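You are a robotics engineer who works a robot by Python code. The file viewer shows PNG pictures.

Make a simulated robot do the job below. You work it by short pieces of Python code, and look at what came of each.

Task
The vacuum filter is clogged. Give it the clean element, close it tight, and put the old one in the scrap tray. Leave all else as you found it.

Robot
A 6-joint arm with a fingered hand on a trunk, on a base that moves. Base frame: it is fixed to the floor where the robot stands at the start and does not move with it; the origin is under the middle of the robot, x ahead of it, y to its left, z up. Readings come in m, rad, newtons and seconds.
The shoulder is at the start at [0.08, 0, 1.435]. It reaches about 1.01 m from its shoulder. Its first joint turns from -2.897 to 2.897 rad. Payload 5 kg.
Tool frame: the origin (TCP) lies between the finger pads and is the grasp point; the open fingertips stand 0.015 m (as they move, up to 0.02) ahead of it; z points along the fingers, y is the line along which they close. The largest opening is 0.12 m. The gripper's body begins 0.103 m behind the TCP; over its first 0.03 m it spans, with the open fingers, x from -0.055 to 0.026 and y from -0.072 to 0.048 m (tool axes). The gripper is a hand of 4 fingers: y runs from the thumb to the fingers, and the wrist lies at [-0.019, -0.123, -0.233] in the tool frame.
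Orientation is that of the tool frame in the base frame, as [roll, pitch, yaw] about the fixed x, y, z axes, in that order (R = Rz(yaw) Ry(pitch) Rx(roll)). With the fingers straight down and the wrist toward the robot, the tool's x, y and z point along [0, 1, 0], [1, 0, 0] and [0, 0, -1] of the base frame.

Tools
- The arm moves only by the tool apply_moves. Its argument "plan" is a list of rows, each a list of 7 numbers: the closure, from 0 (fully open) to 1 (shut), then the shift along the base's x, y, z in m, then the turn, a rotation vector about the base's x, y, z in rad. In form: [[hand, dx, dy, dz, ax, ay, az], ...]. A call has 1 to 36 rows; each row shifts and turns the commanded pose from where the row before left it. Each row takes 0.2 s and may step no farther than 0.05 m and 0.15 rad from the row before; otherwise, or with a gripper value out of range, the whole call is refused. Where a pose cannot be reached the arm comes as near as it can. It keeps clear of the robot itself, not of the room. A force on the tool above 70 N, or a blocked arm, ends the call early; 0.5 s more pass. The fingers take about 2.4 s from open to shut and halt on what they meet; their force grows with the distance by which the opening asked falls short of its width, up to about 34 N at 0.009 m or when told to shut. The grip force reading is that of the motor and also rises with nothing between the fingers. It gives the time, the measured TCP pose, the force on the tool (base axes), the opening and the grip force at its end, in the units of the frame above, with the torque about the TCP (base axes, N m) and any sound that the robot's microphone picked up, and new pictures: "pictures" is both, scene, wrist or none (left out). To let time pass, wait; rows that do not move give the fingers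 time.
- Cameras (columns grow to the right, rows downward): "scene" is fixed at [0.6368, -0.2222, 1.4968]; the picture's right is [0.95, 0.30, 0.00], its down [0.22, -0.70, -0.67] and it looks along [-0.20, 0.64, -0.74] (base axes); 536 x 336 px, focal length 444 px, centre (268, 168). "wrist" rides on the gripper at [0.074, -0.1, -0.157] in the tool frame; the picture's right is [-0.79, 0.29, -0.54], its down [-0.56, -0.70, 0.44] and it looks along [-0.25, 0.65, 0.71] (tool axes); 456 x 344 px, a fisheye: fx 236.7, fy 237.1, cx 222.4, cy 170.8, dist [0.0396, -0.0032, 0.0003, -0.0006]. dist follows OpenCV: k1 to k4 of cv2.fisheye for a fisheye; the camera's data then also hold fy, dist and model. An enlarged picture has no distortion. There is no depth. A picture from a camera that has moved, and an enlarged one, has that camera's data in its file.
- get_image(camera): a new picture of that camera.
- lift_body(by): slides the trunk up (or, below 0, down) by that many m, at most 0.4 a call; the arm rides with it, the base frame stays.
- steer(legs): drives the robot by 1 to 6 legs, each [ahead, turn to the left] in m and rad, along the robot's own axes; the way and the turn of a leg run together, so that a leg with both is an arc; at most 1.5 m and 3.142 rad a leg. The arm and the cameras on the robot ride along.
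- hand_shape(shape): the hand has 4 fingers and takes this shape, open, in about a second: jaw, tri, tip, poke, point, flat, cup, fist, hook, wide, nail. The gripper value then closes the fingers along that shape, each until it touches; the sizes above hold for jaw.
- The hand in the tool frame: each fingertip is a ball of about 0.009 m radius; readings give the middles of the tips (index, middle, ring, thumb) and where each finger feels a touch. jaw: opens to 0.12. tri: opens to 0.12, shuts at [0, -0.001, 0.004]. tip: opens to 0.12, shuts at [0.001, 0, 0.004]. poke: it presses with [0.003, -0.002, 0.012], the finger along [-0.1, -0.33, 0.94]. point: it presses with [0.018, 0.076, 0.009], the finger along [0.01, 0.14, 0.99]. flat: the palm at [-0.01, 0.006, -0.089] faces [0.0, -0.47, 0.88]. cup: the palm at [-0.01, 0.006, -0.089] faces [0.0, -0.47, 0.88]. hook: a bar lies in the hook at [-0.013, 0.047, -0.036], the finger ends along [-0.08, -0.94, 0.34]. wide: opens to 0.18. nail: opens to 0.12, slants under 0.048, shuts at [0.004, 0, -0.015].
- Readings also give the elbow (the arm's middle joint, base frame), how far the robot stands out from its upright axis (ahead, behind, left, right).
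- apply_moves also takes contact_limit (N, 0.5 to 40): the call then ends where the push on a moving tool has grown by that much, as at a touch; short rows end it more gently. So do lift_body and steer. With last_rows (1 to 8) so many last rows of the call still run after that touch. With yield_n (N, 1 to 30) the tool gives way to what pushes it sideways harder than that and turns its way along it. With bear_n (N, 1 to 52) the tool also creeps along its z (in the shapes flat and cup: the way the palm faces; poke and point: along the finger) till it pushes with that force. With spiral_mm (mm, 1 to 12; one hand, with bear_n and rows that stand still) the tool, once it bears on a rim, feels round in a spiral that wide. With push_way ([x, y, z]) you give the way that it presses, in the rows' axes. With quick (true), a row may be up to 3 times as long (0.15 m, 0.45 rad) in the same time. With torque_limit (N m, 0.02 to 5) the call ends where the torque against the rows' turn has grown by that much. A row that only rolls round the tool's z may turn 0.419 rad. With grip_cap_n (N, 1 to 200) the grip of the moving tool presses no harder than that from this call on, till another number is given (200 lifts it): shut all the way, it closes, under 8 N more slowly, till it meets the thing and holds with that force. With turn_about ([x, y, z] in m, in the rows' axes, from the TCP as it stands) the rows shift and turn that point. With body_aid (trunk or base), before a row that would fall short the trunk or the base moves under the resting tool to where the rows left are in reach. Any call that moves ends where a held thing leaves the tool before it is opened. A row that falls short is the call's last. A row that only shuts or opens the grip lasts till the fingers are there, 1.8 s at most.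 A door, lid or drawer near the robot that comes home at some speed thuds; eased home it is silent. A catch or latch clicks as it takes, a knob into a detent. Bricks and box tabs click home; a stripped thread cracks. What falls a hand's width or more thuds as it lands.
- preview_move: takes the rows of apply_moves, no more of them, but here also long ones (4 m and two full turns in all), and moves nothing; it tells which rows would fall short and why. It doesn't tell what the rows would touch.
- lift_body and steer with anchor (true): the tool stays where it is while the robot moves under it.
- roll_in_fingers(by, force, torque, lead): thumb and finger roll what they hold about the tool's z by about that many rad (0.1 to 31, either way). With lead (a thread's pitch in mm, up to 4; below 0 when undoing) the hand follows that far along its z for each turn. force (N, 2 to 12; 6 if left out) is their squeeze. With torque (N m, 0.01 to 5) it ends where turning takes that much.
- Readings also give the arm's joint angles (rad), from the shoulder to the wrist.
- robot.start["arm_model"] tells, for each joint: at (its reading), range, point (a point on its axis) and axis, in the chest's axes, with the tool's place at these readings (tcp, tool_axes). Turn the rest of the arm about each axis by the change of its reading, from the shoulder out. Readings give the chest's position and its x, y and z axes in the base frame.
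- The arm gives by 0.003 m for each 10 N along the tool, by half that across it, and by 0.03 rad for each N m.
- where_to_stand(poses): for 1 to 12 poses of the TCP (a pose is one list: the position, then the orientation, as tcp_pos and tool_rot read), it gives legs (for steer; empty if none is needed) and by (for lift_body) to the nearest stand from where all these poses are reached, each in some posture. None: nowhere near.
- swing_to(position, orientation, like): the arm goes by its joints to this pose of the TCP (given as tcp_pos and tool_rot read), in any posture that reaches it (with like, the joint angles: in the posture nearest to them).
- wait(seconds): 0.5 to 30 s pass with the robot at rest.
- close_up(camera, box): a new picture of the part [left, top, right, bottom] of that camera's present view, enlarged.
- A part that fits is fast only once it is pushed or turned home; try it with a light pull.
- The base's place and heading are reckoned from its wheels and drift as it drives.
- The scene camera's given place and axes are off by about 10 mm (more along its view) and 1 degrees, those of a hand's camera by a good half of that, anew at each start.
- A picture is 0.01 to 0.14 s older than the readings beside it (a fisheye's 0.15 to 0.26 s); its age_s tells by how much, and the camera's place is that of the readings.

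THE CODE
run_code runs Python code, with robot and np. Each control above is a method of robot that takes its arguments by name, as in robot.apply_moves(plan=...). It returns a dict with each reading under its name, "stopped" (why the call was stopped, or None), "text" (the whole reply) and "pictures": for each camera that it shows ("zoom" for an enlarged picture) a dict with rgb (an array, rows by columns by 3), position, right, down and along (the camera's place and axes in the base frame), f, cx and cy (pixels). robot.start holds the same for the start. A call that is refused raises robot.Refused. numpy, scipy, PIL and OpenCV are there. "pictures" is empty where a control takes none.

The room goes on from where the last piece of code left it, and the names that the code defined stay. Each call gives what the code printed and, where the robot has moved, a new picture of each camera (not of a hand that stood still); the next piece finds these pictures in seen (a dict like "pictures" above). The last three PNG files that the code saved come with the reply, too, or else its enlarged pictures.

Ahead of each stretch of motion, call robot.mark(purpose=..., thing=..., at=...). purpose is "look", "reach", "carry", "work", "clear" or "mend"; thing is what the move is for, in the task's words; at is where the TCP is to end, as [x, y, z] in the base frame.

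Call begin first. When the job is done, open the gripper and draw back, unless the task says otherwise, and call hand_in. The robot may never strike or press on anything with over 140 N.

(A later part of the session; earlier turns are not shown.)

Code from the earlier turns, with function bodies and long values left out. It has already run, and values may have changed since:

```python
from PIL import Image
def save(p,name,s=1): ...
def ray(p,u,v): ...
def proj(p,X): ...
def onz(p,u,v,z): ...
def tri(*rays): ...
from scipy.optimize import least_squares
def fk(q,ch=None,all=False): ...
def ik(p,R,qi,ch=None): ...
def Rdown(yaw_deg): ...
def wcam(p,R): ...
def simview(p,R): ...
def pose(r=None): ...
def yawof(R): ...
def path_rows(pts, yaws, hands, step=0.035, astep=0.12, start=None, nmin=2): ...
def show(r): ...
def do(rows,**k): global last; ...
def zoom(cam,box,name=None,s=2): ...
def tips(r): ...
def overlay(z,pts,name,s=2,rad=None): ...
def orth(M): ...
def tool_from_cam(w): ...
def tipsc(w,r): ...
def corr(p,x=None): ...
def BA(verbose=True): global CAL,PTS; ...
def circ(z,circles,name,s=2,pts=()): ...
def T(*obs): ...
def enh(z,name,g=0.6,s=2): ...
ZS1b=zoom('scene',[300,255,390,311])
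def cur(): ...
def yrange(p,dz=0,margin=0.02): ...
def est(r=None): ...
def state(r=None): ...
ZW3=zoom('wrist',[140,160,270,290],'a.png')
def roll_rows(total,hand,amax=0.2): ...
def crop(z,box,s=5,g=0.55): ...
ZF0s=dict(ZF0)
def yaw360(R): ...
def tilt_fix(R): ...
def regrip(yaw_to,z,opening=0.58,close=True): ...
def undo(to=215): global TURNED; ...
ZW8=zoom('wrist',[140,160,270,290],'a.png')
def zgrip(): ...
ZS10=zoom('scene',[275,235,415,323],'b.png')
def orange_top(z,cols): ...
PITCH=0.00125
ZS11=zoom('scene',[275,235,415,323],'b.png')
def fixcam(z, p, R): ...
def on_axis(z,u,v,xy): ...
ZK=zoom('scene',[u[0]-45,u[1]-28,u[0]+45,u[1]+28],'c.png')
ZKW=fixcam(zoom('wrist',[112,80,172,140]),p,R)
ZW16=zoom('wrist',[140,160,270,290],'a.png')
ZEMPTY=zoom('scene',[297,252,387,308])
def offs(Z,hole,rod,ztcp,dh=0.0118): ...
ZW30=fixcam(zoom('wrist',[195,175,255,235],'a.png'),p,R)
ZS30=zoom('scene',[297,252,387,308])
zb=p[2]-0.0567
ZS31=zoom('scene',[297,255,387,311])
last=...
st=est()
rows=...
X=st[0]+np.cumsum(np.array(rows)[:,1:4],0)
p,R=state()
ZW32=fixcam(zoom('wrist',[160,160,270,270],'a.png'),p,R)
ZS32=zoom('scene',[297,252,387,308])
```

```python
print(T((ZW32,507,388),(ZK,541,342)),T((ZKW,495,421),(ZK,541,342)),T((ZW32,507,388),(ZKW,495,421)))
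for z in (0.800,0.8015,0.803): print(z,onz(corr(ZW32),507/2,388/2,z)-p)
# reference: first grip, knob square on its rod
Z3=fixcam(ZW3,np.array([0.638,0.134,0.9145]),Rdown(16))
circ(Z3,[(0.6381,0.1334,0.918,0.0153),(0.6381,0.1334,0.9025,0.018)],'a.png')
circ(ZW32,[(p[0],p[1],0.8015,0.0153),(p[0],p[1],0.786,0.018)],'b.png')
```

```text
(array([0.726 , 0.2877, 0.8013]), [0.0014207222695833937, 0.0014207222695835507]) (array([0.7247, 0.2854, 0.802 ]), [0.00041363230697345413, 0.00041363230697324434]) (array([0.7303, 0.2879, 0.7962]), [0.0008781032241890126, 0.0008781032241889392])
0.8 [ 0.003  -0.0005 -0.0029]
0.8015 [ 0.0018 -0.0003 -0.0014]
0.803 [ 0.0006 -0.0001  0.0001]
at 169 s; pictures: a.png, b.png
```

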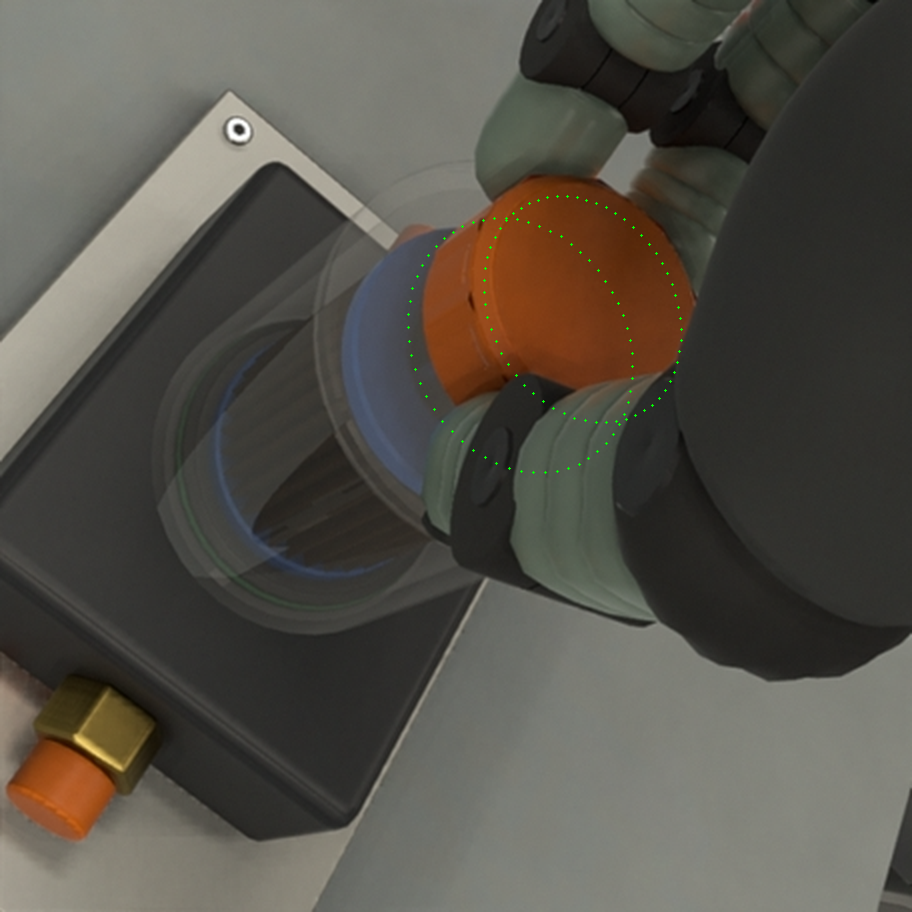

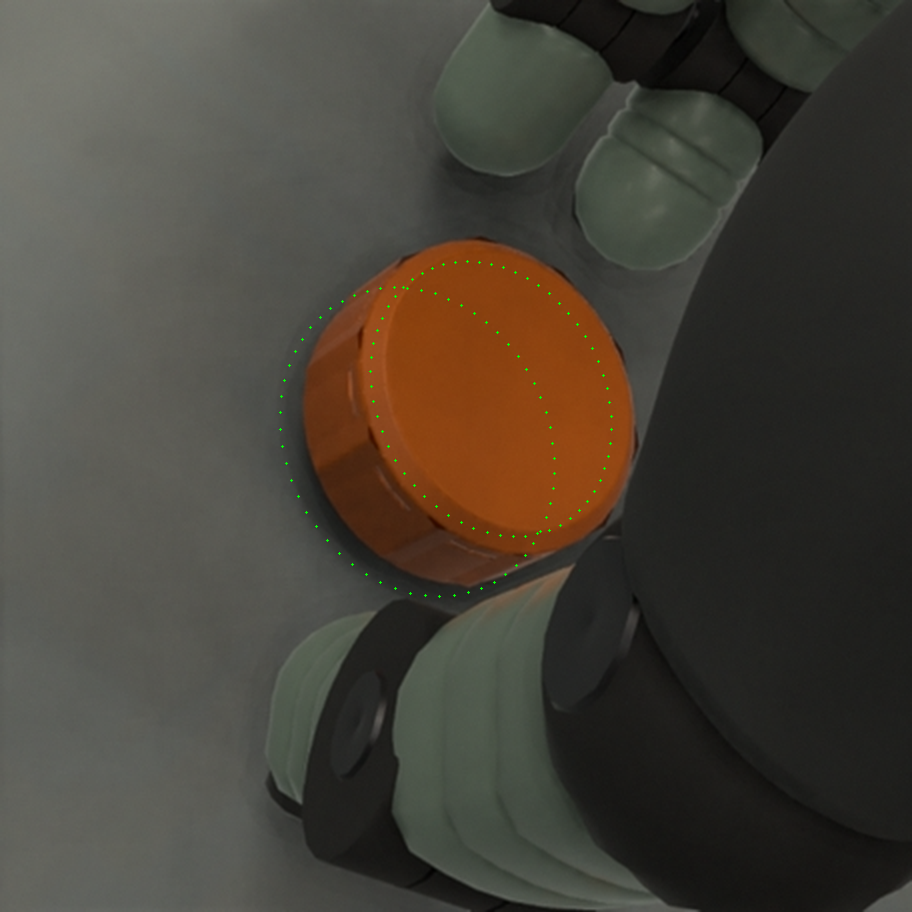

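```python
r=do([[0.6,0.0002,0,0.7983-p[2],0,0,0]]+[[1,0,0,0,0,0,0]]*3,grip_cap_n=16); p,R=state(); KG=(p.copy(),R.copy())
ZW33=fixcam(zoom('wrist',[140,160,270,290],'a.png'),p,R)
robot.mark(purpose='carry',thing='filter knob nut',at=[0.6385,0.1330,0.938])
rows=path_rows([(0.722,0.285,0.835),(0.685,0.225,0.92),(0.648,0.155,0.95),(0.6385,0.133,0.940)],[118,150,190,205],1.0,start=(p,R),step=0.026)
X=p+np.cumsum(np.array(rows)[:,1:4],0); print(X.round(3))
print(len(rows),robot.preview_move(plan=rows)['text'])
```

```text
clock: 170.6
tcp_pos: [0.7265, 0.2891, 0.7987]
tool_rot: [3.141, -0.001, 2.008]
force: [-0.1, 0.3, -0.1]
mean force: [0.09, -0.06, 0.05]
ft_torque: [-0.03, -0.01, 0.01]
finger_gap: 0.0301
grasp_force: 10.8
shape: tri
fingertips: [[0.0121, 0.0214, 0.0042], [-0.0109, 0.0222, 0.0038], [-0.033, -0.0085, -0.069], [0.0004, -0.0258, 0.0027]]
touch: [[0.0076, 0.0149, 0.0043], [-0.0082, 0.016, 0.0041], -, [0.0001, -0.0181, 0.0031]]
joint angles: [-0.384, 0.574, 0.0, 0.867, 0.044, -0.798, -0.072]
joints allow a turn about the tool's z of: [0.873, -0.524]
chest position: [-0.0004, -0.0001, 1.4346]
est [0.7259 0.2884 0.7986] yaw 115.0 z axis [-0.0003  0.001  -1.    ]
[[0.725 0.288 0.814]
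 [0.723 0.286 0.83 ]
 [0.719 0.282 0.847]
 [0.714 0.274 0.865]
 [0.706 0.261 0.884]
 [0.698 0.247 0.901]
 [0.689 0.232 0.915]
 [0.682 0.219 0.924]
 [0.675 0.207 0.931]
 [0.668 0.194 0.938]
 [0.662 0.183 0.944]
 [0.656 0.172 0.947]
 [0.651 0.162 0.95 ]
 [0.647 0.153 0.95 ]
 [0.643 0.145 0.948]
 [0.641 0.138 0.944]
 [0.638 0.133 0.94 ]]
17 every row is in reach
fingertips at the last pose, as now bent (base frame): [[0.618, 0.149, 0.935], [0.639, 0.159, 0.936], [0.672, 0.141, 1.009], [0.649, 0.111, 0.937]]
at 171 s; pictures: scene, wrist, a.png
```

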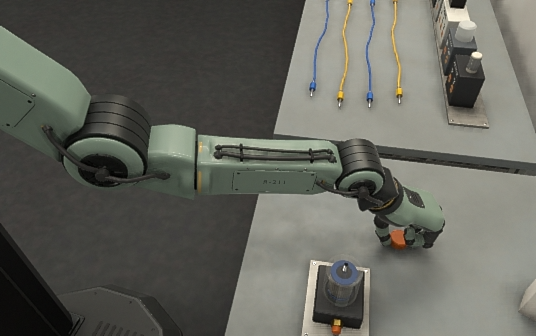

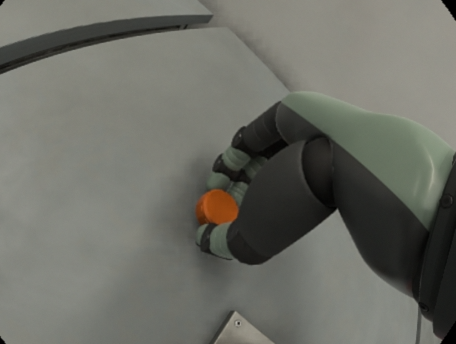

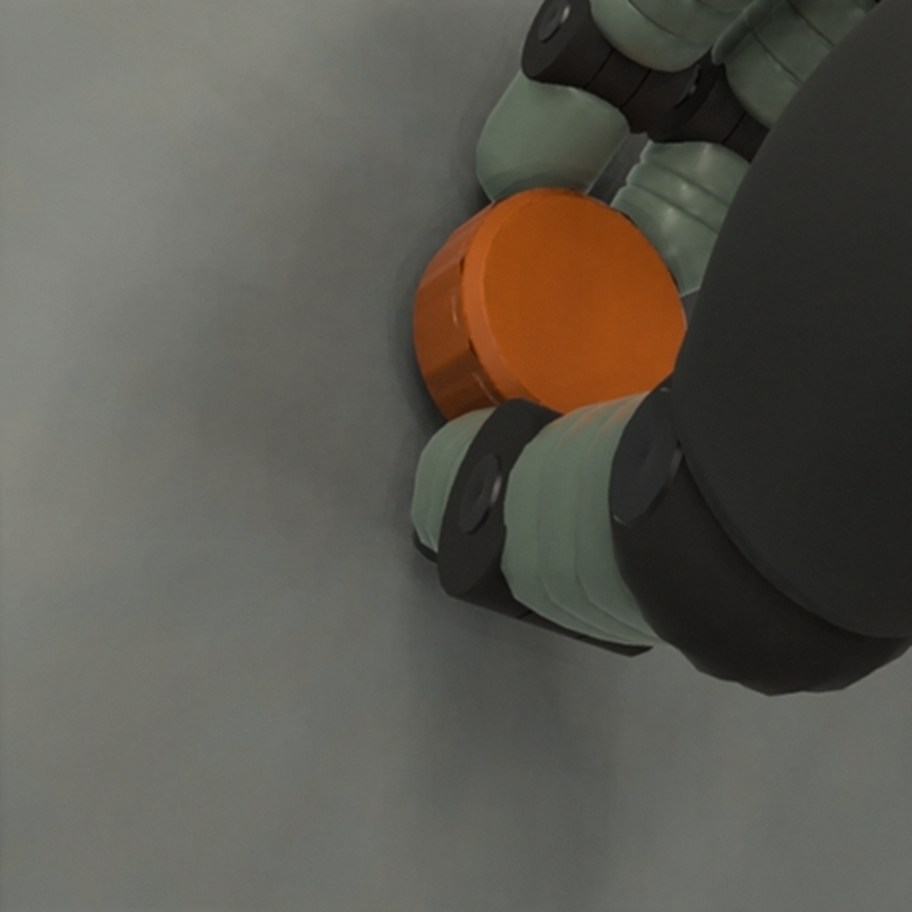

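```python
r=do(rows); p,R=state()
ZW34=fixcam(zoom('wrist',[140,160,270,290],'a.png'),p,R); ZS34=zoom('scene',[305,235,395,291],'b.png')
ZW34b=fixcam(zoom('wrist',[175,180,245,250],'c.png'),p,R)
```

```text
clock: 174.4
tcp_pos: [0.6385, 0.136, 0.9393]
tool_rot: [-3.14, 0.001, -2.703]
force: [-0.3, 0.2, 0.0]
ft_torque: [-0.01, 0.03, -0.02]
finger_gap: 0.0279
grasp_force: 15.7
shape: tri
fingertips: [[0.0107, 0.0204, 0.0047], [-0.012, 0.0218, 0.0047], [-0.0334, -0.005, -0.0781], [0.0004, -0.0258, 0.0027]]
touch: [[0.0078, 0.0147, 0.0046], [-0.0079, 0.0162, 0.0032], -, [0.0005, -0.018, 0.0025]]
joint angles: [-0.051, 0.686, 0.0, 1.082, 0.646, -1.958, -1.765]
joints allow a turn about the tool's z of: [3.316, -0.175]
chest position: [-0.0001, -0.0001, 1.4346]
est [0.6386 0.1351 0.9398] yaw -154.9 z axis [ 0.0015 -0.0001 -1.    ]
at 174 s; pictures: scene, wrist, a.png, b.png, c.png
```

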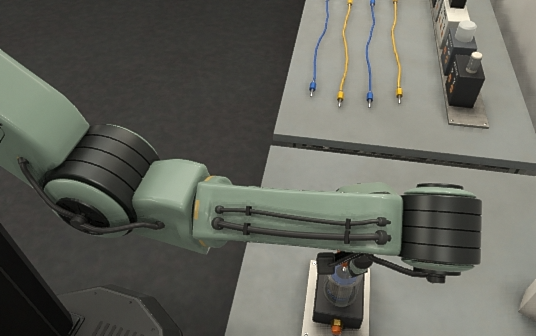

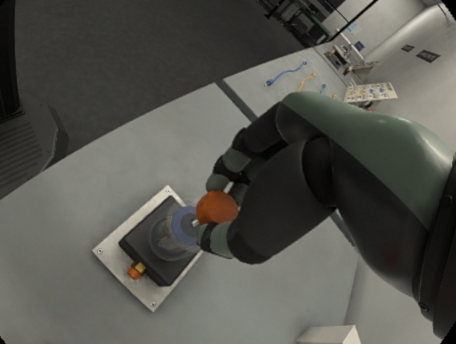

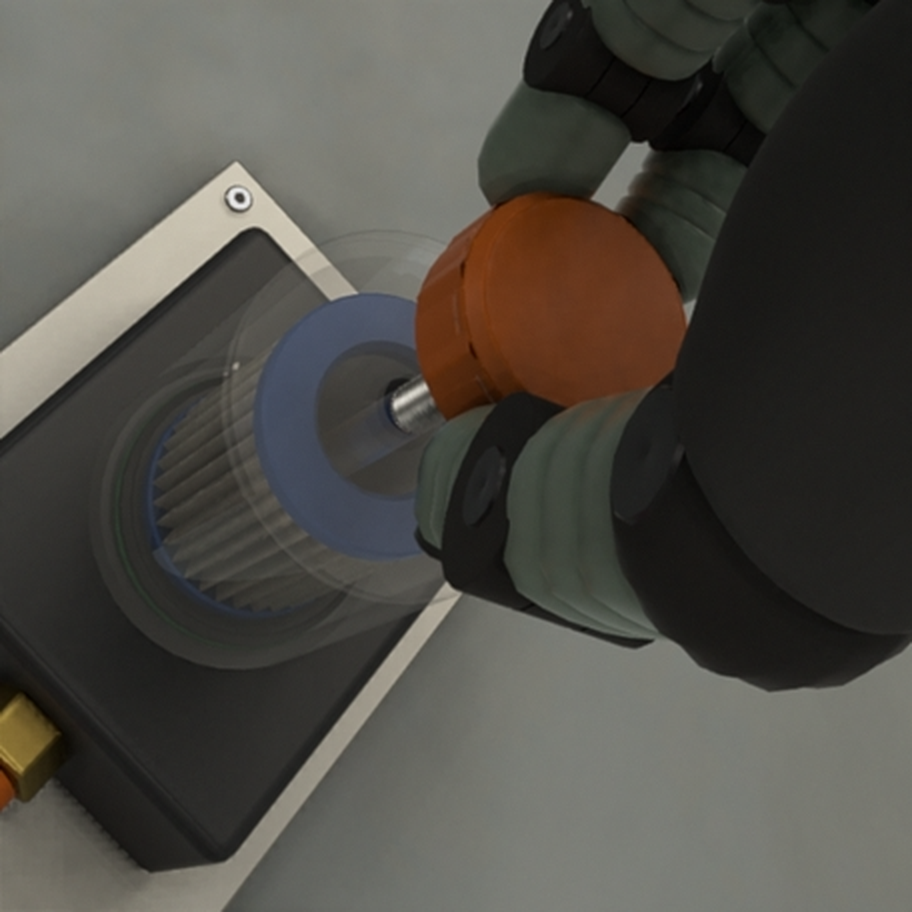

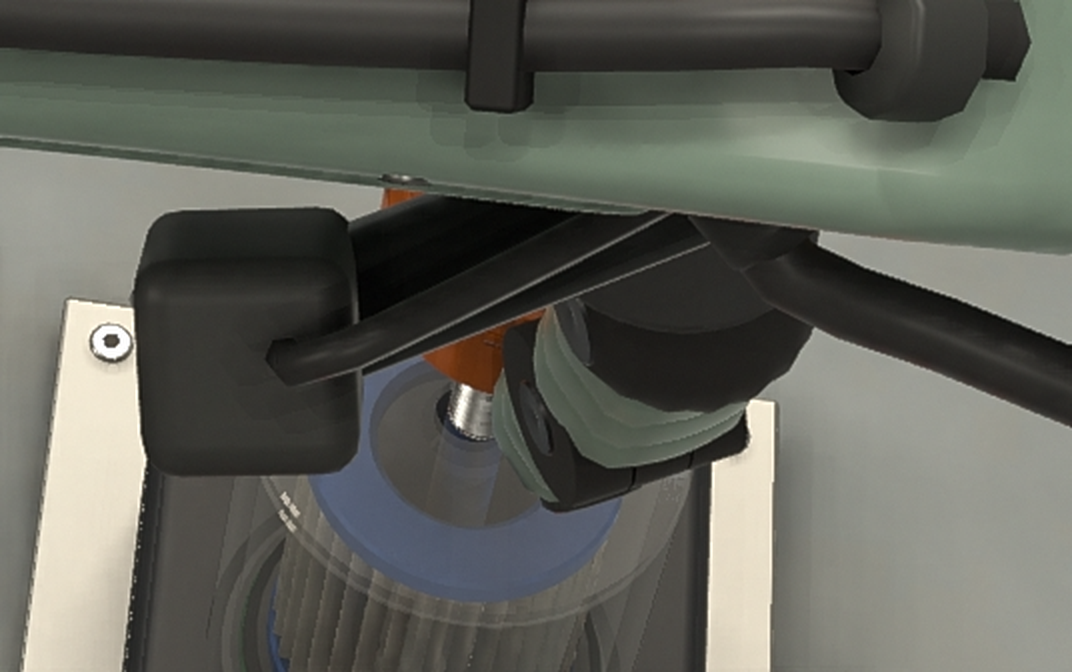

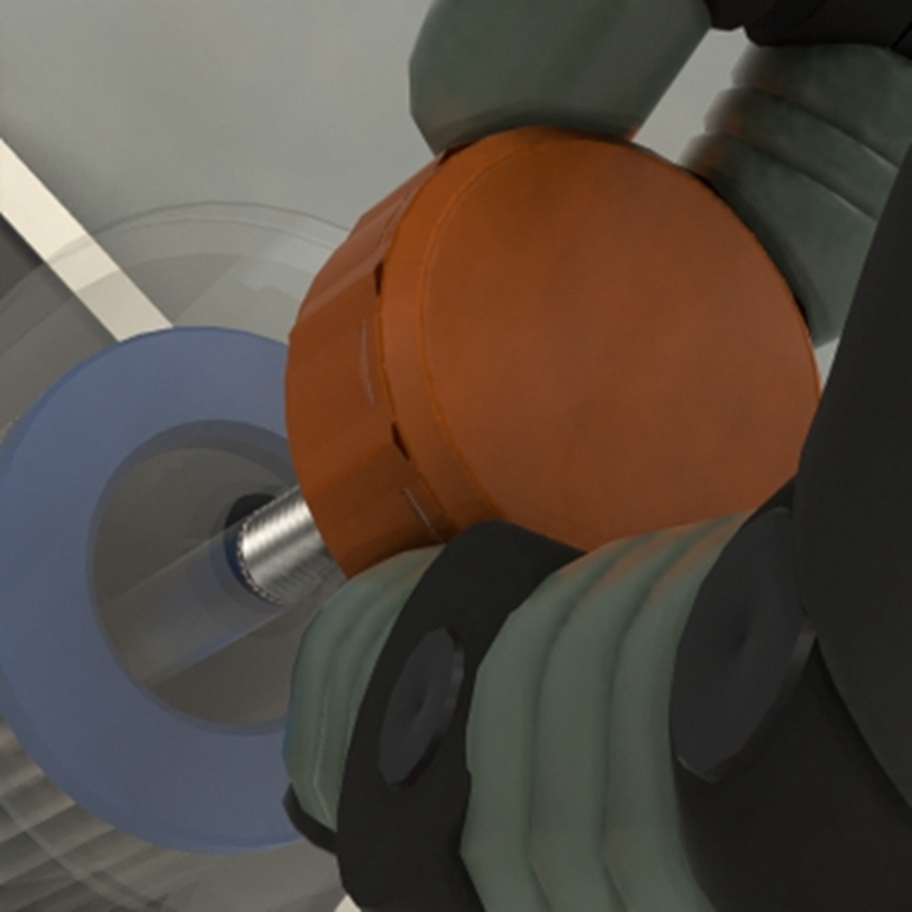

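```python
def fitc(Z,pts,z,r):
    P=np.array([onz(corr(Z),u/2,v/2,z)[:2] for u,v in pts])
    s=least_squares(lambda c:np.linalg.norm(P-c,axis=1)-r,P.mean(0)+0.3*r*(P.mean(0)-corr(Z)['position'][:2])/np.linalg.norm(P.mean(0)-corr(Z)['position'][:2]))
    return s.x,np.abs(s.fun).max()
kp=[(424,300),(428,370),(455,450),(490,510),(444,215),(482,163),(540,139)]
for dz in (0.0025,0.0035,0.0045): print('knob',dz,fitc(ZW34b,kp,p[2]+dz,0.0153))
rp=[(238,555),(280,603),(250,515),(248,582)]
for z in (0.893,0.894,0.895): print('rod',z,fitc(ZW34b,rp,z,0.004))
ep=[(190,327),(100,348),(30,410),(240,853),(130,830),(50,765)]
print('element',fitc(ZW34b,ep,0.8868,0.021))
# the same measure with the knob on its thread
Z9=fixcam(ZW8,np.array([0.6389,0.1331,0.9188]),Rdown(214.8))
print('rod base by scene',on_axis(ZEMPTY,571,213,(0.637,0.1328)))
cx_,cy_=fitc(ZW34b,kp,p[2]+0.0035,0.0153)[0]
circ(ZW34b,[(cx_,cy_,p[2]+0.0035,0.0153),(cx_,cy_,p[2]-0.0115,0.0178),(cx_,cy_,0.8937,0.004)],'a.png')
circ(ZS34,[(0.637,0.1328,p[2]-0.0115,0.0178),(0.637,0.1328,0.8937,0.004)],'b.png')
circ(ZS1b,[(0.637,0.1328,0.918,0.0153),(0.637,0.1328,0.903,0.0178)],'c.png')
```

```text
knob 0.0025 (array([0.6385, 0.1362]), np.float64(0.0005073708957027846))
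knob 0.0035 (array([0.6385, 0.1355]), np.float64(0.00046812507765236523))
knob 0.0045 (array([0.6385, 0.1347]), np.float64(0.00042947262692567996))
rod 0.893 (array([0.639 , 0.1363]), np.float64(2.376506714770344e-05))
rod 0.894 (array([0.6389, 0.1358]), np.float64(2.7374401974439994e-05))
rod 0.895 (array([0.6389, 0.1352]), np.float64(3.2663121992280476e-05))
element (array([0.6384, 0.1343]), np.float64(0.00018731504737445545))
rod base by scene [0.6369 0.1328 0.8957]
at 174 s; pictures: a.png, b.png, c.png
```

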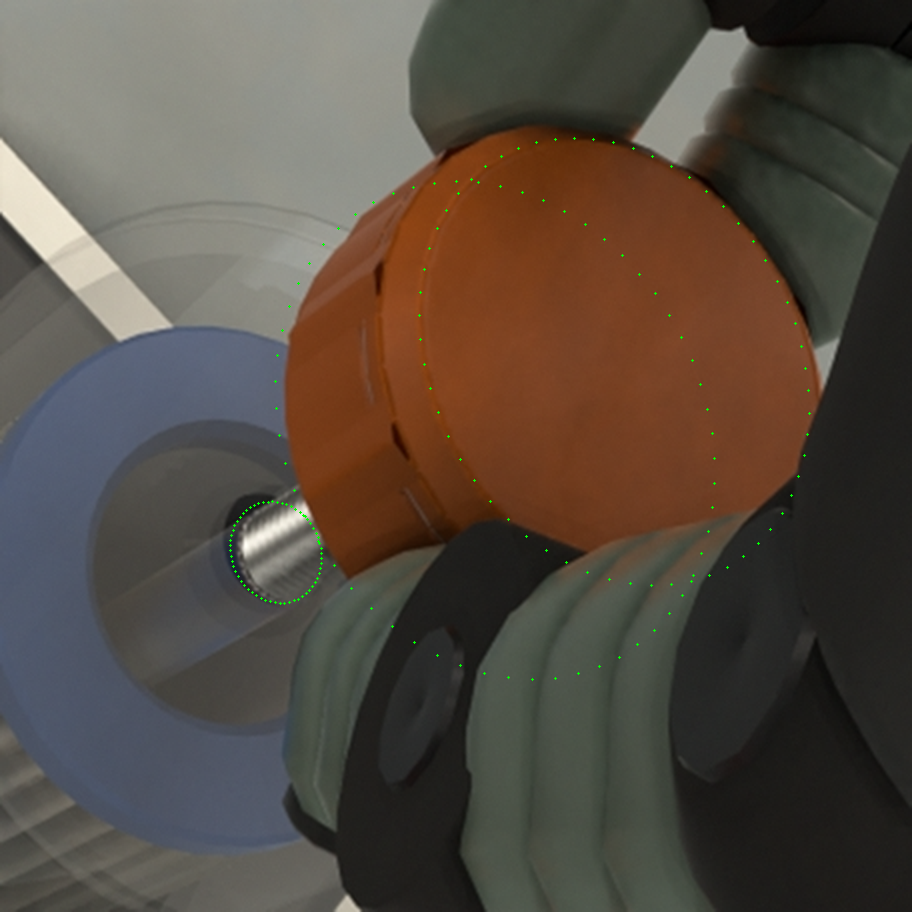

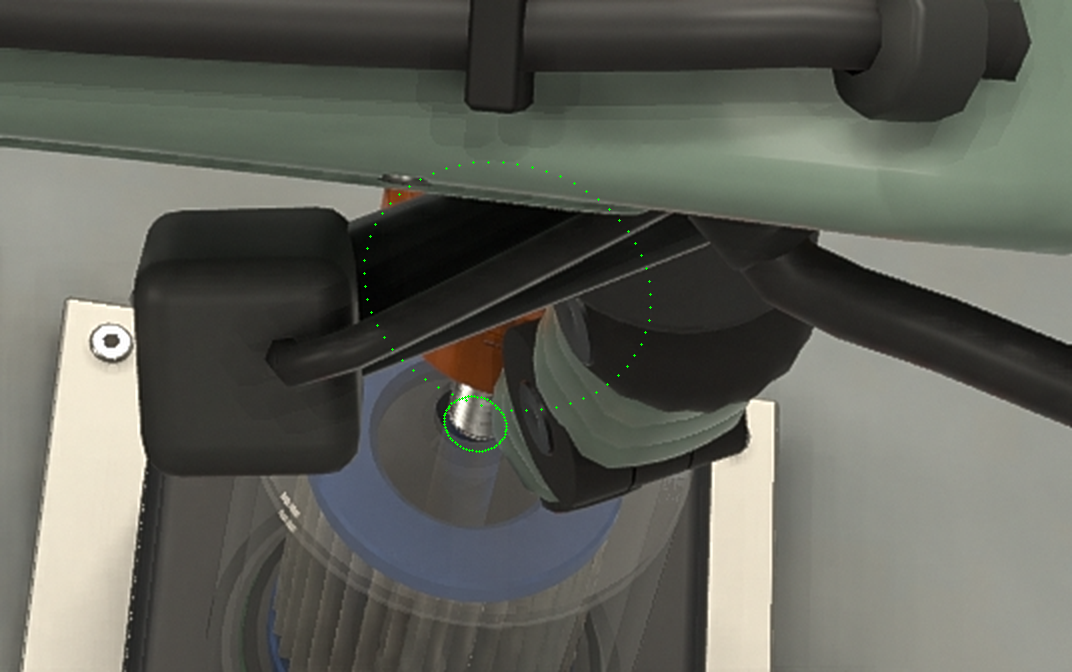

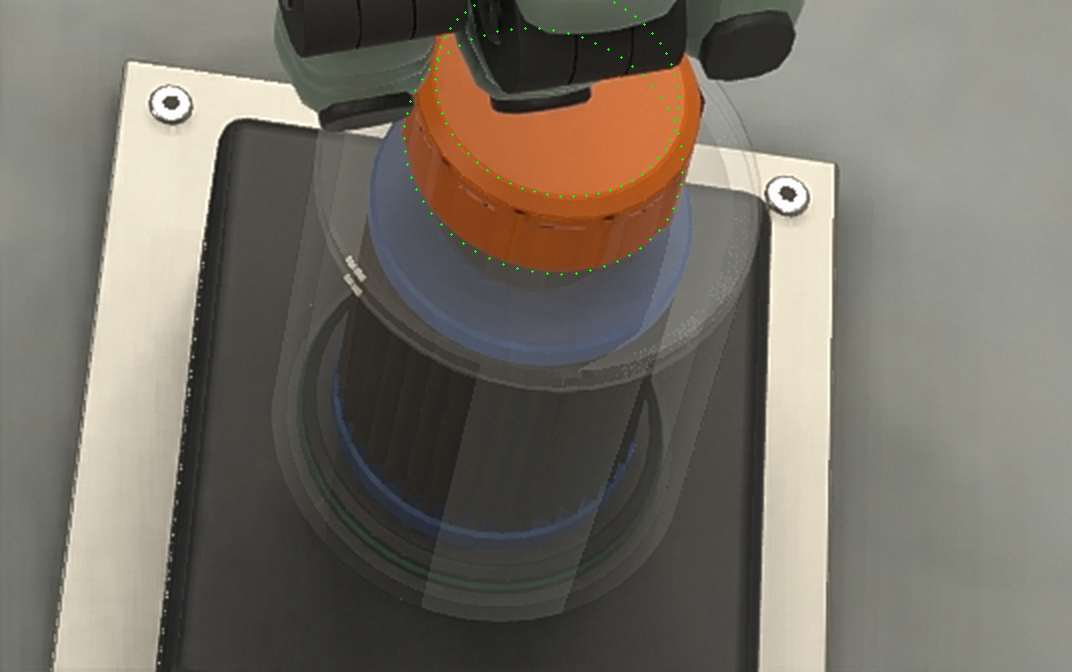

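```python
robot.mark(purpose='carry',thing='filter knob nut',at=[0.6388,0.1338,0.920])
r=do([[1,0.0003,-0.0013,-0.003,0,0,0],[1,0,0,-0.003,0,0,0]]+[[1,0,0,-0.002,0,0,0]]*9,contact_limit=4); p,R=state()
ZW35=fixcam(zoom('wrist',[140,160,270,290],'a.png'),p,R); ZS35=zoom('scene',[275,235,415,323],'b.png')
```

```text
clock: 177.2
tcp_pos: [0.6386, 0.1334, 0.9208]
tool_rot: [-3.14, 0.0, -2.705]
force: [-0.2, -0.1, 1.4]
ft_torque: [0.0, 0.0, 0.03]
finger_gap: 0.028
grasp_force: 15.9
shape: tri
fingertips: [[0.0124, 0.0193, 0.0048], [-0.012, 0.0218, 0.0047], [-0.0334, -0.005, -0.0781], [0.0004, -0.0258, 0.0027]]
touch: [[0.008, 0.0153, 0.0042], [-0.0079, 0.0158, 0.004], -, [-0.0005, -0.0195, 0.0038]]
joint angles: [-0.049, 0.681, 0.0, 1.033, 0.635, -1.916, -1.799]
joints allow a turn about the tool's z of: [3.491, -0.873]
chest position: [-0.0008, -0.0001, 1.4346]
stopped in row 11: the force on the tool changed by as much as was asked; the commanded pose now lies on the row's line, as far along as the tool got
est [0.6377 0.1336 0.9203] yaw -155.0 z axis [ 0.0006  0.0001 -1.    ]
at 177 s; pictures: scene, wrist, a.png, b.png
```

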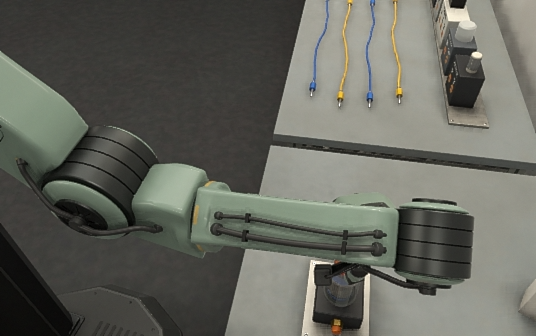

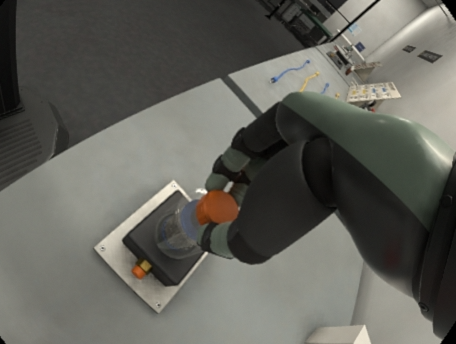

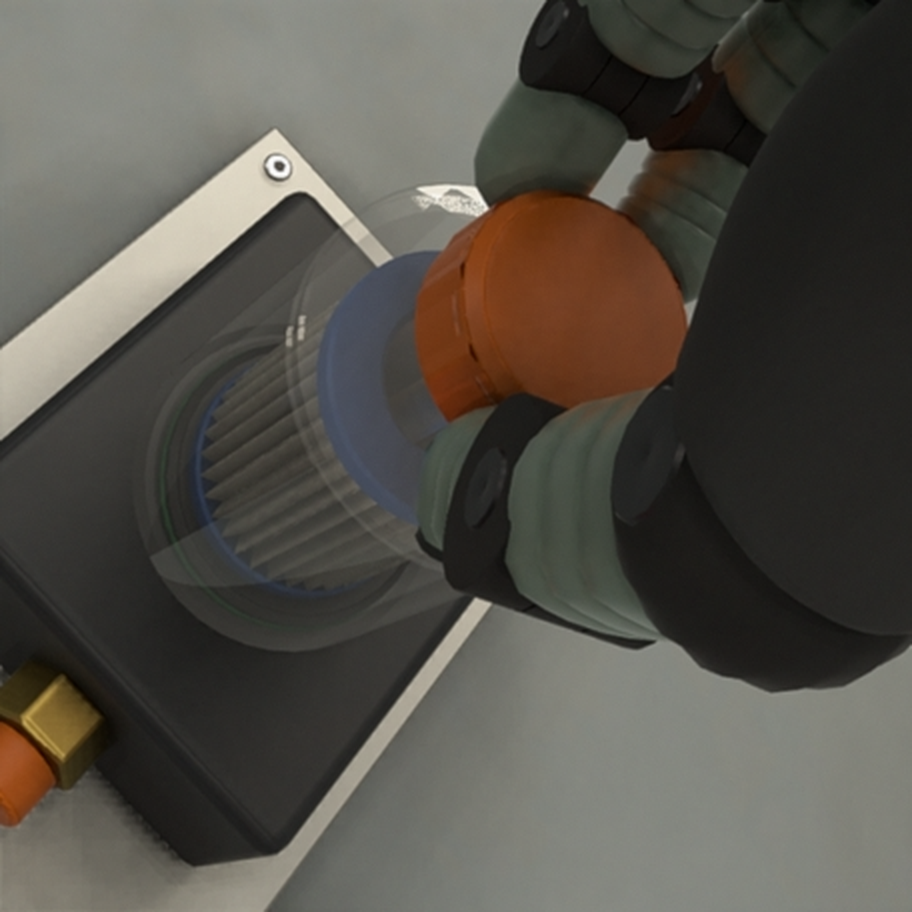

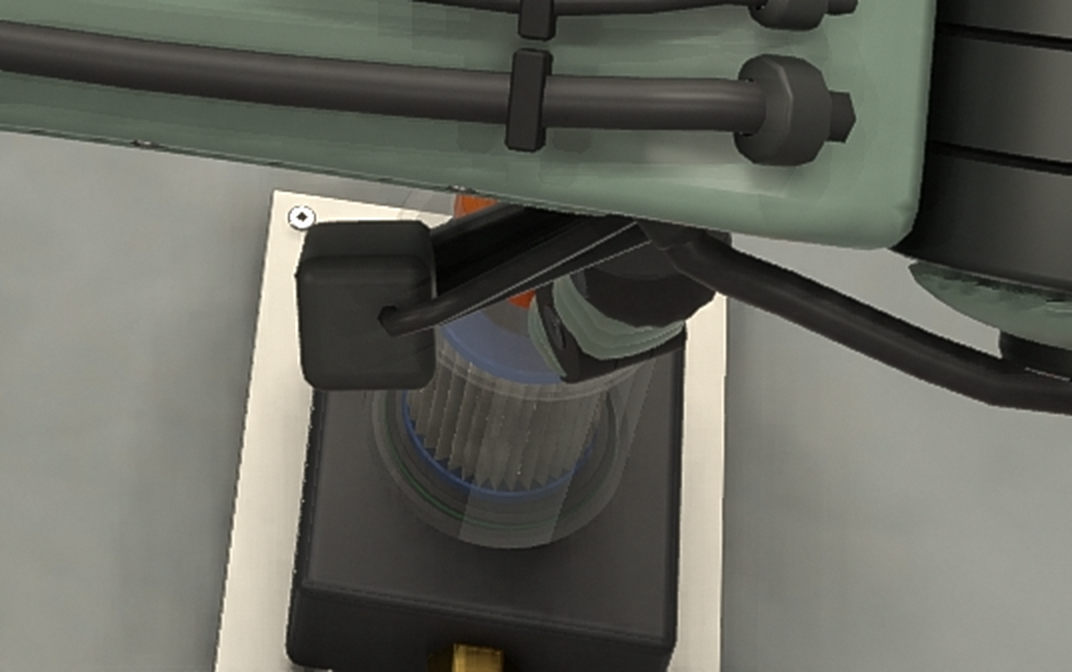

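```python
DONE=0.
def knob_center_tool(r):
    t=r.get('touch'); P=np.array([x[:2] for x in t if x is not None])
    if len(P)<3: return np.array([0,0.0003,0])
    s=least_squares(lambda c:np.linalg.norm(P-c[:2],axis=1)-c[2],[0,0,0.018]); return np.r_[s.x[:2],0]
def screw(to=13,tl=0.25,amax=0.22,about=(0,0.0004,0),push=4):
    global DONE
    p,R=est(); a=np.radians(to-yaw360(R)); z0=p[2]
    r=do(roll_rows(a,1,amax),turn_about=list(R@np.array(about)),bear_n=push,torque_limit=tl)
    p2,R2=state(); DONE-=yaw360(R2)-yaw360(R); print('sink',z0-p2[2],'screwed deg',DONE)
    return p2,R2
robot.mark(purpose='work',thing='filter knob nut',at=[0.6382,0.1333,0.9144])
p,R=screw(13,about=(0,-0.0005,0))
ZW36=fixcam(zoom('wrist',[140,160,270,290],'a.png'),p,R); ZS36=zoom('scene',[275,235,415,323],'b.png')
```

```text
clock: 181.2
tcp_pos: [0.639, 0.1329, 0.9198]
tool_rot: [3.135, -0.008, 0.227]
force: [-1.1, -0.2, 3.2]
ft_torque: [-0.04, -0.02, 0.04]
finger_gap: 0.0268
grasp_force: 16.2
shape: tri
fingertips: [[0.0124, 0.0193, 0.0048], [-0.0111, 0.0211, 0.0045], [-0.0334, -0.005, -0.0781], [0.0004, -0.0258, 0.0027]]
touch: [[0.0083, 0.0148, 0.0039], [-0.0079, 0.0151, 0.004], -, [0.0006, -0.0193, 0.0025]]
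joint angles: [-0.452, 0.506, 0.0, 1.337, -0.681, -1.918, 1.585]
joints allow a turn about the tool's z of: [0.175, -4.189]
chest position: [-0.0009, 0.0, 1.4346]
est [0.6392 0.1322 0.9198] yaw 12.9 z axis [ 0.0083 -0.0041 -1.    ]
sink 0.0005126616884684188 screwed deg 192.05655703207697
at 181 s; pictures: scene, wrist, a.png, b.png
```

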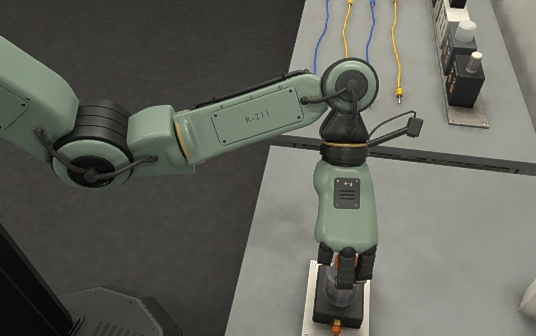

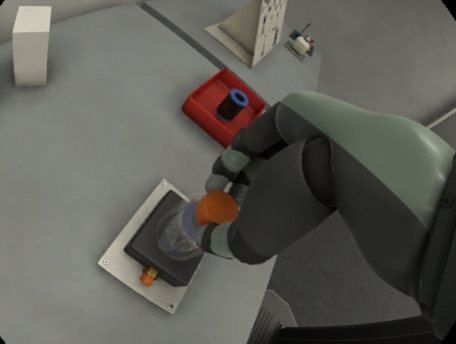

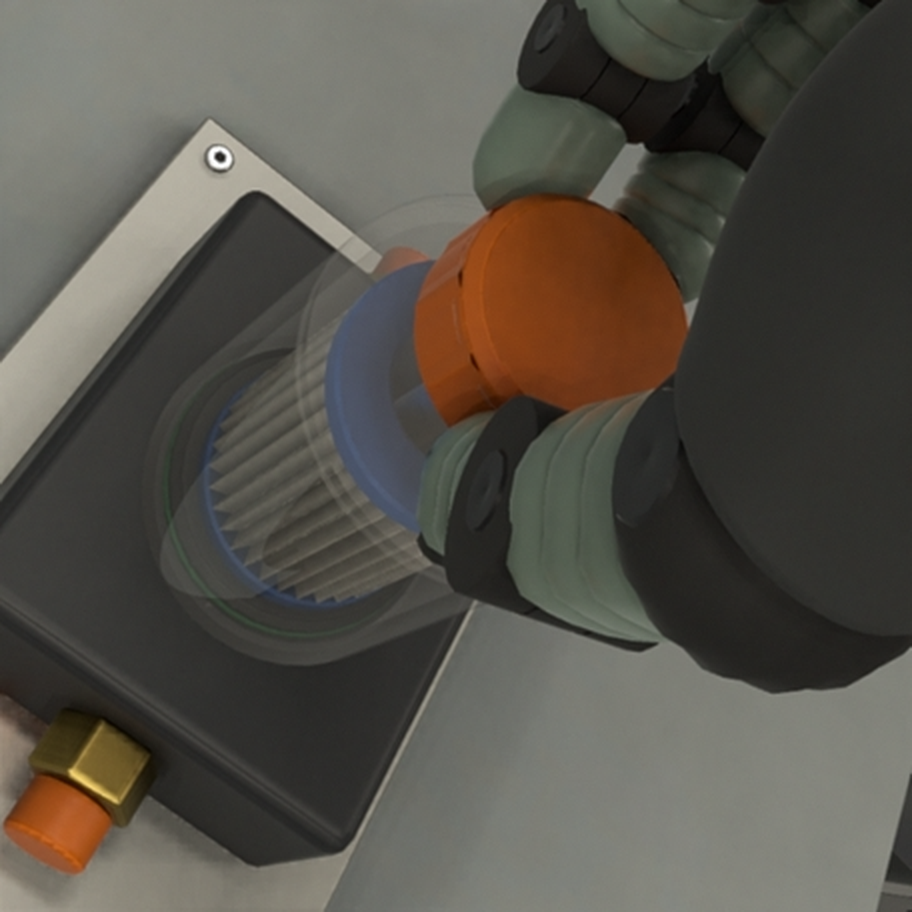

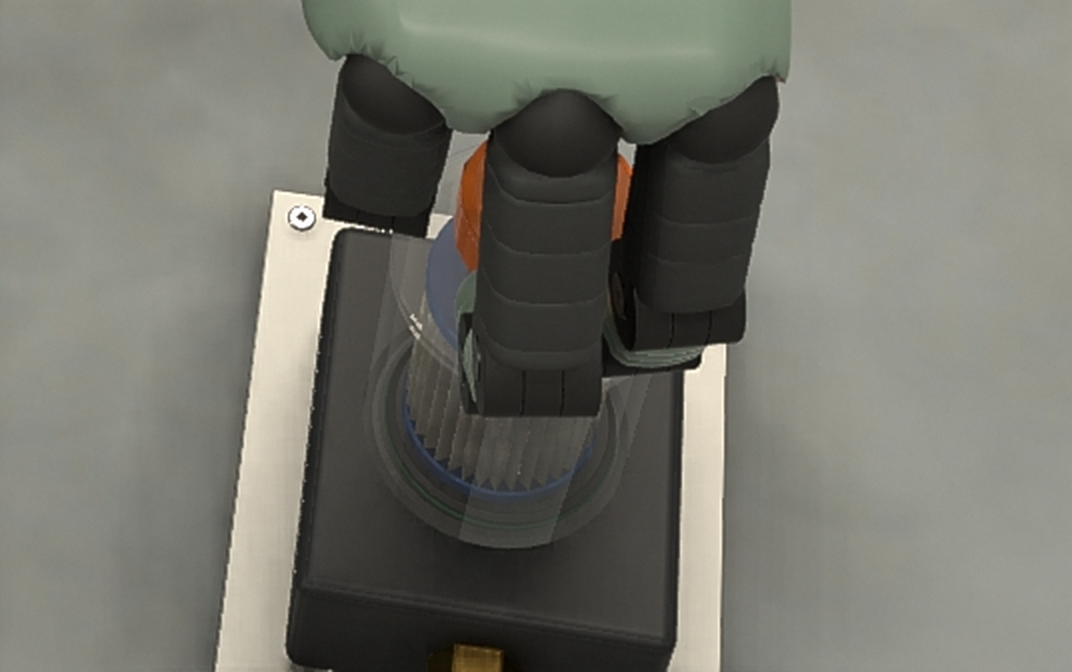

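```python
def zdown(): return max(0.9144,0.9203-PITCH*DONE/360)
for i in range(2):
    p,R=regrip(220,zdown())
    ZSx=zoom('scene',[275,235,415,323])
    if i==0: ZSa=ZSx
    p,R=screw(11)
    if last['stopped']: break
ZW37=fixcam(zoom('wrist',[140,160,270,290],'a.png'),p,R)
b=[215,50,305,150]
Image.fromarray(np.hstack([crop(z,b,4) for z in (ZS10,ZS11,ZSa,ZSx)])).save('b.png')
```

```text
back None [0.6385 0.1324 0.9169] 220.4 [-0.0003  0.0005 -1.    ] F [-0.5, 0.5, -0.7] corr [0.0001 0.0003 0.0027]
grip None [-2.0, 0.5, 0.1] 0.0298 15.5 [[0.0085, 0.0169, 0.0046], [-0.0088, 0.016, 0.0039], None, [-0.0003, -0.0171, 0.0028]]
clock: 192.2
tcp_pos: [0.6392, 0.1336, 0.9172]
tool_rot: [-3.141, -0.008, 0.191]
force: [-0.5, 0.0, 3.8]
ft_torque: [-0.02, -0.01, 0.06]
finger_gap: 0.0298
grasp_force: 16.0
shape: tri
fingertips: [[0.0124, 0.0206, 0.0041], [-0.0118, 0.0205, 0.0035], [-0.0336, -0.0048, -0.0786], [0.0007, -0.0245, 0.003]]
touch: [[0.0078, 0.0164, 0.0041], [-0.0089, 0.0148, 0.0041], -, [-0.0001, -0.0185, 0.0033]]
joint angles: [-0.452, 0.515, 0.0, 1.318, -0.67, -1.93, 1.621]
joints allow a turn about the tool's z of: [0.175, -4.189]
chest position: [-0.0009, -0.0001, 1.4347]
est [0.6383 0.1331 0.9173] yaw 11.0 z axis [ 0.0063  0.0023 -1.    ]
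sink 0.0018450390066355737 screwed deg 401.2715077497734
back None [0.6387 0.1331 0.9172] 220.1 [-0.0006 -0.003  -1.    ] F [-0.2, 0.9, -0.5] corr [-0.0001 -0.0003  0.0017]
grip None [-1.4, 1.7, 0.7] 0.0279 11.0 [[0.0088, 0.0156, 0.0051], [-0.0074, 0.0155, 0.005], None, [0.0001, -0.0177, 0.0029]]
clock: 203.2
tcp_pos: [0.6364, 0.1328, 0.9158]
tool_rot: [-3.142, -0.007, 0.193]
force: [-0.7, -2.1, 4.0]
ft_torque: [-0.05, 0.0, 0.02]
finger_gap: 0.0294
grasp_force: 16.2
shape: tri
fingertips: [[0.0123, 0.0221, 0.0038], [-0.0109, 0.0213, 0.0044], [-0.0327, -0.0053, -0.0783], [0.0, -0.0249, 0.003]]
touch: [[0.0091, 0.0152, 0.0045], [-0.0087, 0.0152, 0.0039], -, [0.0008, -0.0184, 0.0034]]
joint angles: [-0.452, 0.513, 0.0, 1.316, -0.67, -1.929, 1.62]
joints allow a turn about the tool's z of: [0.175, -4.189]
chest position: [0.0003, 0.0004, 1.435]
est [0.6374 0.133  0.916 ] yaw 11.1 z axis [ 0.0052  0.0014 -1.    ]
sink 0.0013880652598247112 screwed deg 610.1011736557742
at 203 s; pictures: scene, wrist, a.png, b.png
```

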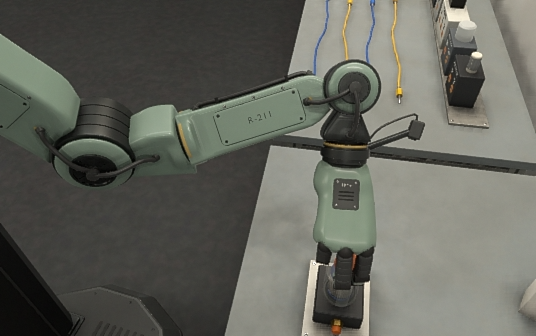

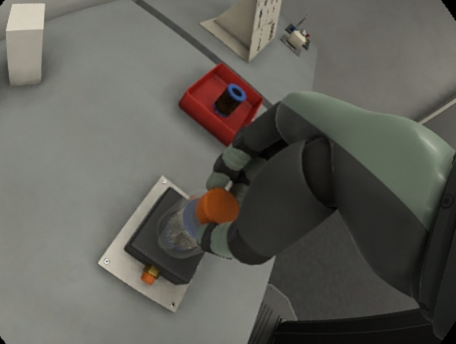

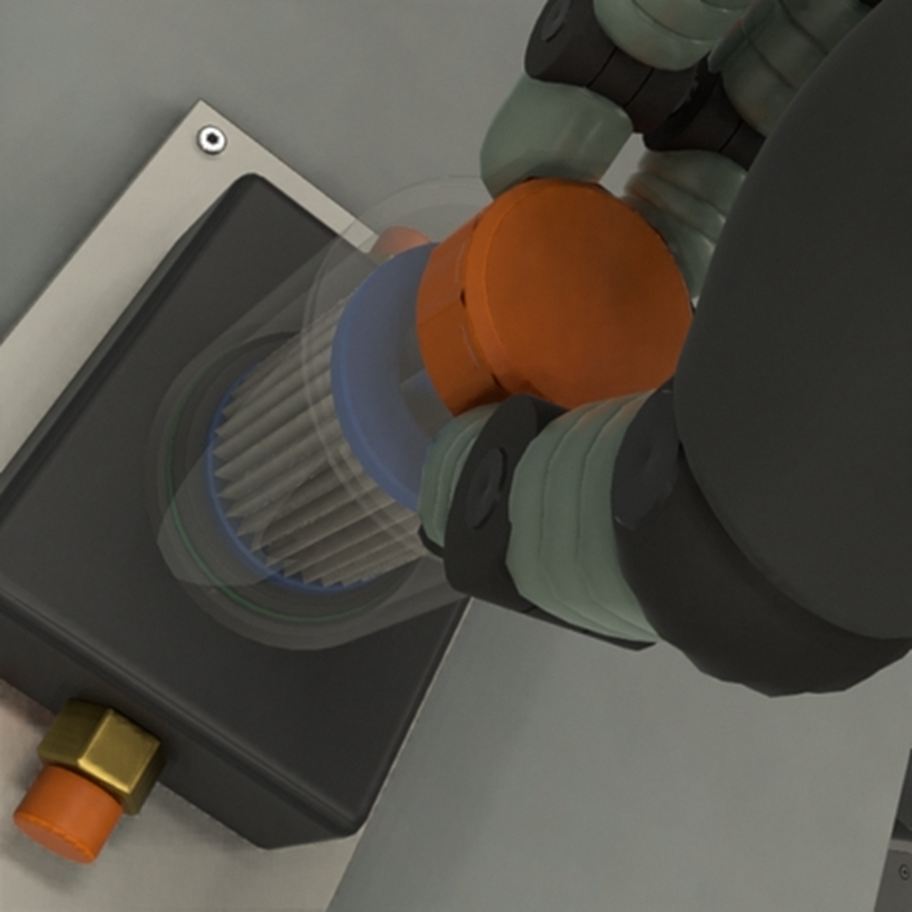

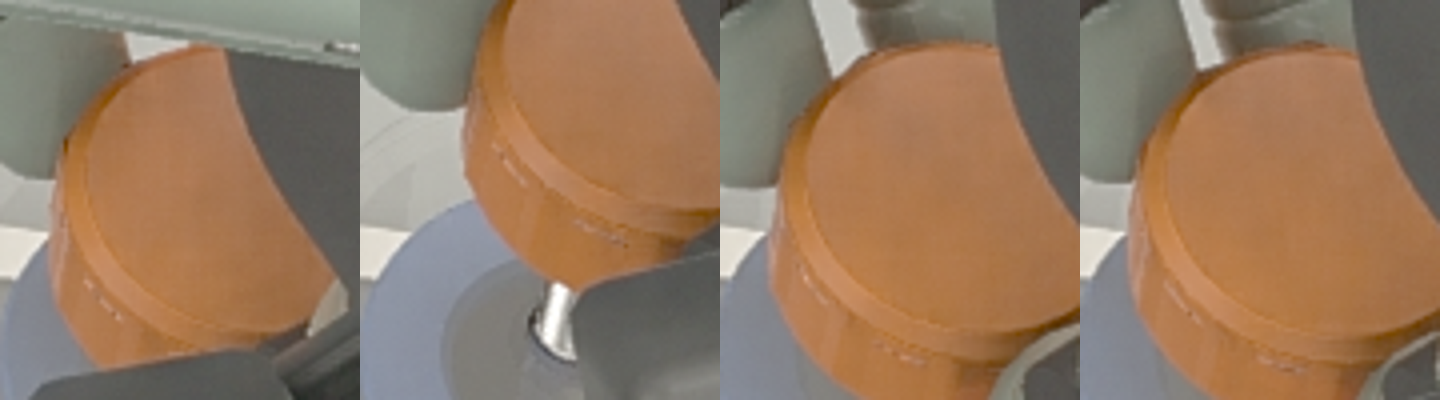

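```python
ZZ=[ZSa,ZSx]
for i in range(4):
    p,R=regrip(220,zdown())
    ZZ.append(zoom('scene',[275,235,415,323]))
    p,R=screw(11)
    if last['stopped'] or abs(last['ft_torque'][2])>0.12: break
ZW38=fixcam(zoom('wrist',[140,160,270,290],'a.png'),p,R)
b=[225,55,295,165]
Image.fromarray(np.hstack([crop(z,b,4) for z in ZZ+[ZF0s]])).save('b.png')
```

```text
back None [0.6385 0.1345 0.9151] 220.4 [ 0.0012  0.0008 -1.    ] F [-0.3, -0.6, -0.4] corr [ 0.0001 -0.0017  0.0031]
grip None [-2.1, 0.8, 0.6] 0.0302 11.3 [[0.0083, 0.0165, 0.0034], [-0.0079, 0.0158, 0.0049], None, [0.0007, -0.0177, 0.0023]]
clock: 214.0
tcp_pos: [0.6376, 0.1329, 0.9155]
tool_rot: [3.141, -0.005, 0.187]
force: [-0.1, 0.0, 4.4]
ft_torque: [-0.04, 0.04, 0.02]
finger_gap: 0.0278
grasp_force: 16.1
shape: tri
fingertips: [[0.0121, 0.0216, 0.004], [-0.0108, 0.0211, 0.0042], [-0.0328, -0.0057, -0.0779], [-0.0003, -0.0249, 0.0026]]
touch: [[0.0095, 0.0162, 0.0036], [-0.0095, 0.0158, 0.0057], -, [0.0016, -0.0188, 0.0032]]
joint angles: [-0.454, 0.517, 0.0, 1.311, -0.672, -1.93, 1.628]
joints allow a turn about the tool's z of: [0.175, -4.363]
chest position: [-0.0005, 0.0005, 1.4345]
est [0.6381 0.1335 0.916 ] yaw 10.7 z axis [ 0.006  -0.0008 -1.    ]
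sink 0.0016727499042163974 screwed deg 819.5598331092202
back None [0.6383 0.1325 0.9142] 219.9 [-0.0032  0.0001 -1.    ] F [-0.5, 0.4, -0.6] corr [0.0003 0.0003 0.0032]
grip None [0.7, -0.5, 0.7] 0.0291 12.3 [[0.0089, 0.0167, 0.0051], [-0.0081, 0.0161, 0.0037], None, [0.0008, -0.0173, 0.0034]]
clock: 224.7
tcp_pos: [0.6371, 0.1341, 0.9153]
tool_rot: [-3.139, -0.002, 0.196]
force: [-2.4, -0.5, 1.8]
ft_torque: [-0.02, 0.04, 0.04]
finger_gap: 0.0293
grasp_force: 16.3
shape: tri
fingertips: [[0.0112, 0.0234, 0.0037], [-0.0125, 0.022, 0.0039], [-0.033, -0.0045, -0.0787], [0.0002, -0.024, 0.0034]]
touch: [[0.0091, 0.0169, 0.0043], [-0.008, 0.0158, 0.0041], -, [0.0008, -0.0172, 0.0026]]
joint angles: [-0.452, 0.513, 0.0, 1.314, -0.667, -1.927, 1.62]
joints allow a turn about the tool's z of: [0.175, -4.189]
chest position: [-0.0025, -0.0007, 1.4341]
est [0.6364 0.1335 0.9147] yaw 11.2 z axis [ 0.0024  0.0031 -1.    ]
sink 0.002182929369506481 screwed deg 1028.064806181402
back None [0.6393 0.1333 0.9141] 220.2 [-0.0005  0.0039 -1.    ] F [0.2, 0.0, -0.1] corr [-0.0007 -0.0006  0.0026]
grip None [0.4, 0.1, -0.1] 0.0287 15.9 [[0.0086, 0.0163, 0.0035], [-0.0083, 0.0149, 0.0041], None, [0.0011, -0.018, 0.0034]]
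clock: 235.4
tcp_pos: [0.6384, 0.1343, 0.9144]
tool_rot: [-3.14, -0.005, 0.195]
force: [-1.9, -3.1, 6.2]
ft_torque: [-0.05, -0.04, 0.05]
finger_gap: 0.0273
grasp_force: 15.8
shape: tri
fingertips: [[0.0123, 0.023, 0.0057], [-0.0122, 0.021, 0.0042], [-0.0326, -0.0052, -0.0775], [-0.0005, -0.0254, 0.0033]]
touch: [[0.0081, 0.0162, 0.0054], [-0.0077, 0.0159, 0.0041], -, [0.0005, -0.0183, 0.0035]]
joint angles: [-0.454, 0.513, 0.0, 1.309, -0.67, -1.923, 1.625]
joints allow a turn about the tool's z of: [0.175, -4.189]
chest position: [-0.0008, -0.0001, 1.4354]
est [0.6378 0.1339 0.9144] yaw 11.2 z axis [ 0.0051  0.0013 -1.    ]
sink 0.0015212767754633205 screwed deg 1236.866115883022
back None [0.6385 0.1344 0.9131] 220.0 [ 0.0009  0.0027 -1.    ] F [0.0, -0.1, 0.5] corr [ 0.0001 -0.0017  0.0029]
grip None [-0.3, 0.1, 0.3] 0.0287 15.8 [[0.0073, 0.0169, 0.005], [-0.0073, 0.0156, 0.0034], None, [-0.0004, -0.0184, 0.0028]]
clock: 247.0
tcp_pos: [0.639, 0.1344, 0.9137]
tool_rot: [-3.139, -0.007, 0.194]
force: [0.6, -1.3, 3.8]
ft_torque: [-0.05, -0.02, 0.03]
finger_gap: 0.0283
grasp_force: 16.2
shape: tri
fingertips: [[0.0109, 0.0213, 0.0056], [-0.0116, 0.0214, 0.0041], [-0.0338, -0.0045, -0.078], [-0.0005, -0.0257, 0.0033]]
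touch: [[0.0082, 0.0163, 0.0052], [-0.008, 0.0159, 0.004], -, [-0.0007, -0.0184, 0.0029]]
joint angles: [-0.452, 0.513, 0.0, 1.311, -0.668, -1.923, 1.623]
joints allow a turn about the tool's z of: [0.175, -4.189]
chest position: [-0.0006, -0.0002, 1.4345]
est [0.6382 0.1331 0.914 ] yaw 11.1 z axis [ 0.0055  0.003  -1.    ]
sink 0.001738836717406822 screwed deg 1445.6227114369947
at 247 s; pictures: scene, wrist, a.png, b.png
```

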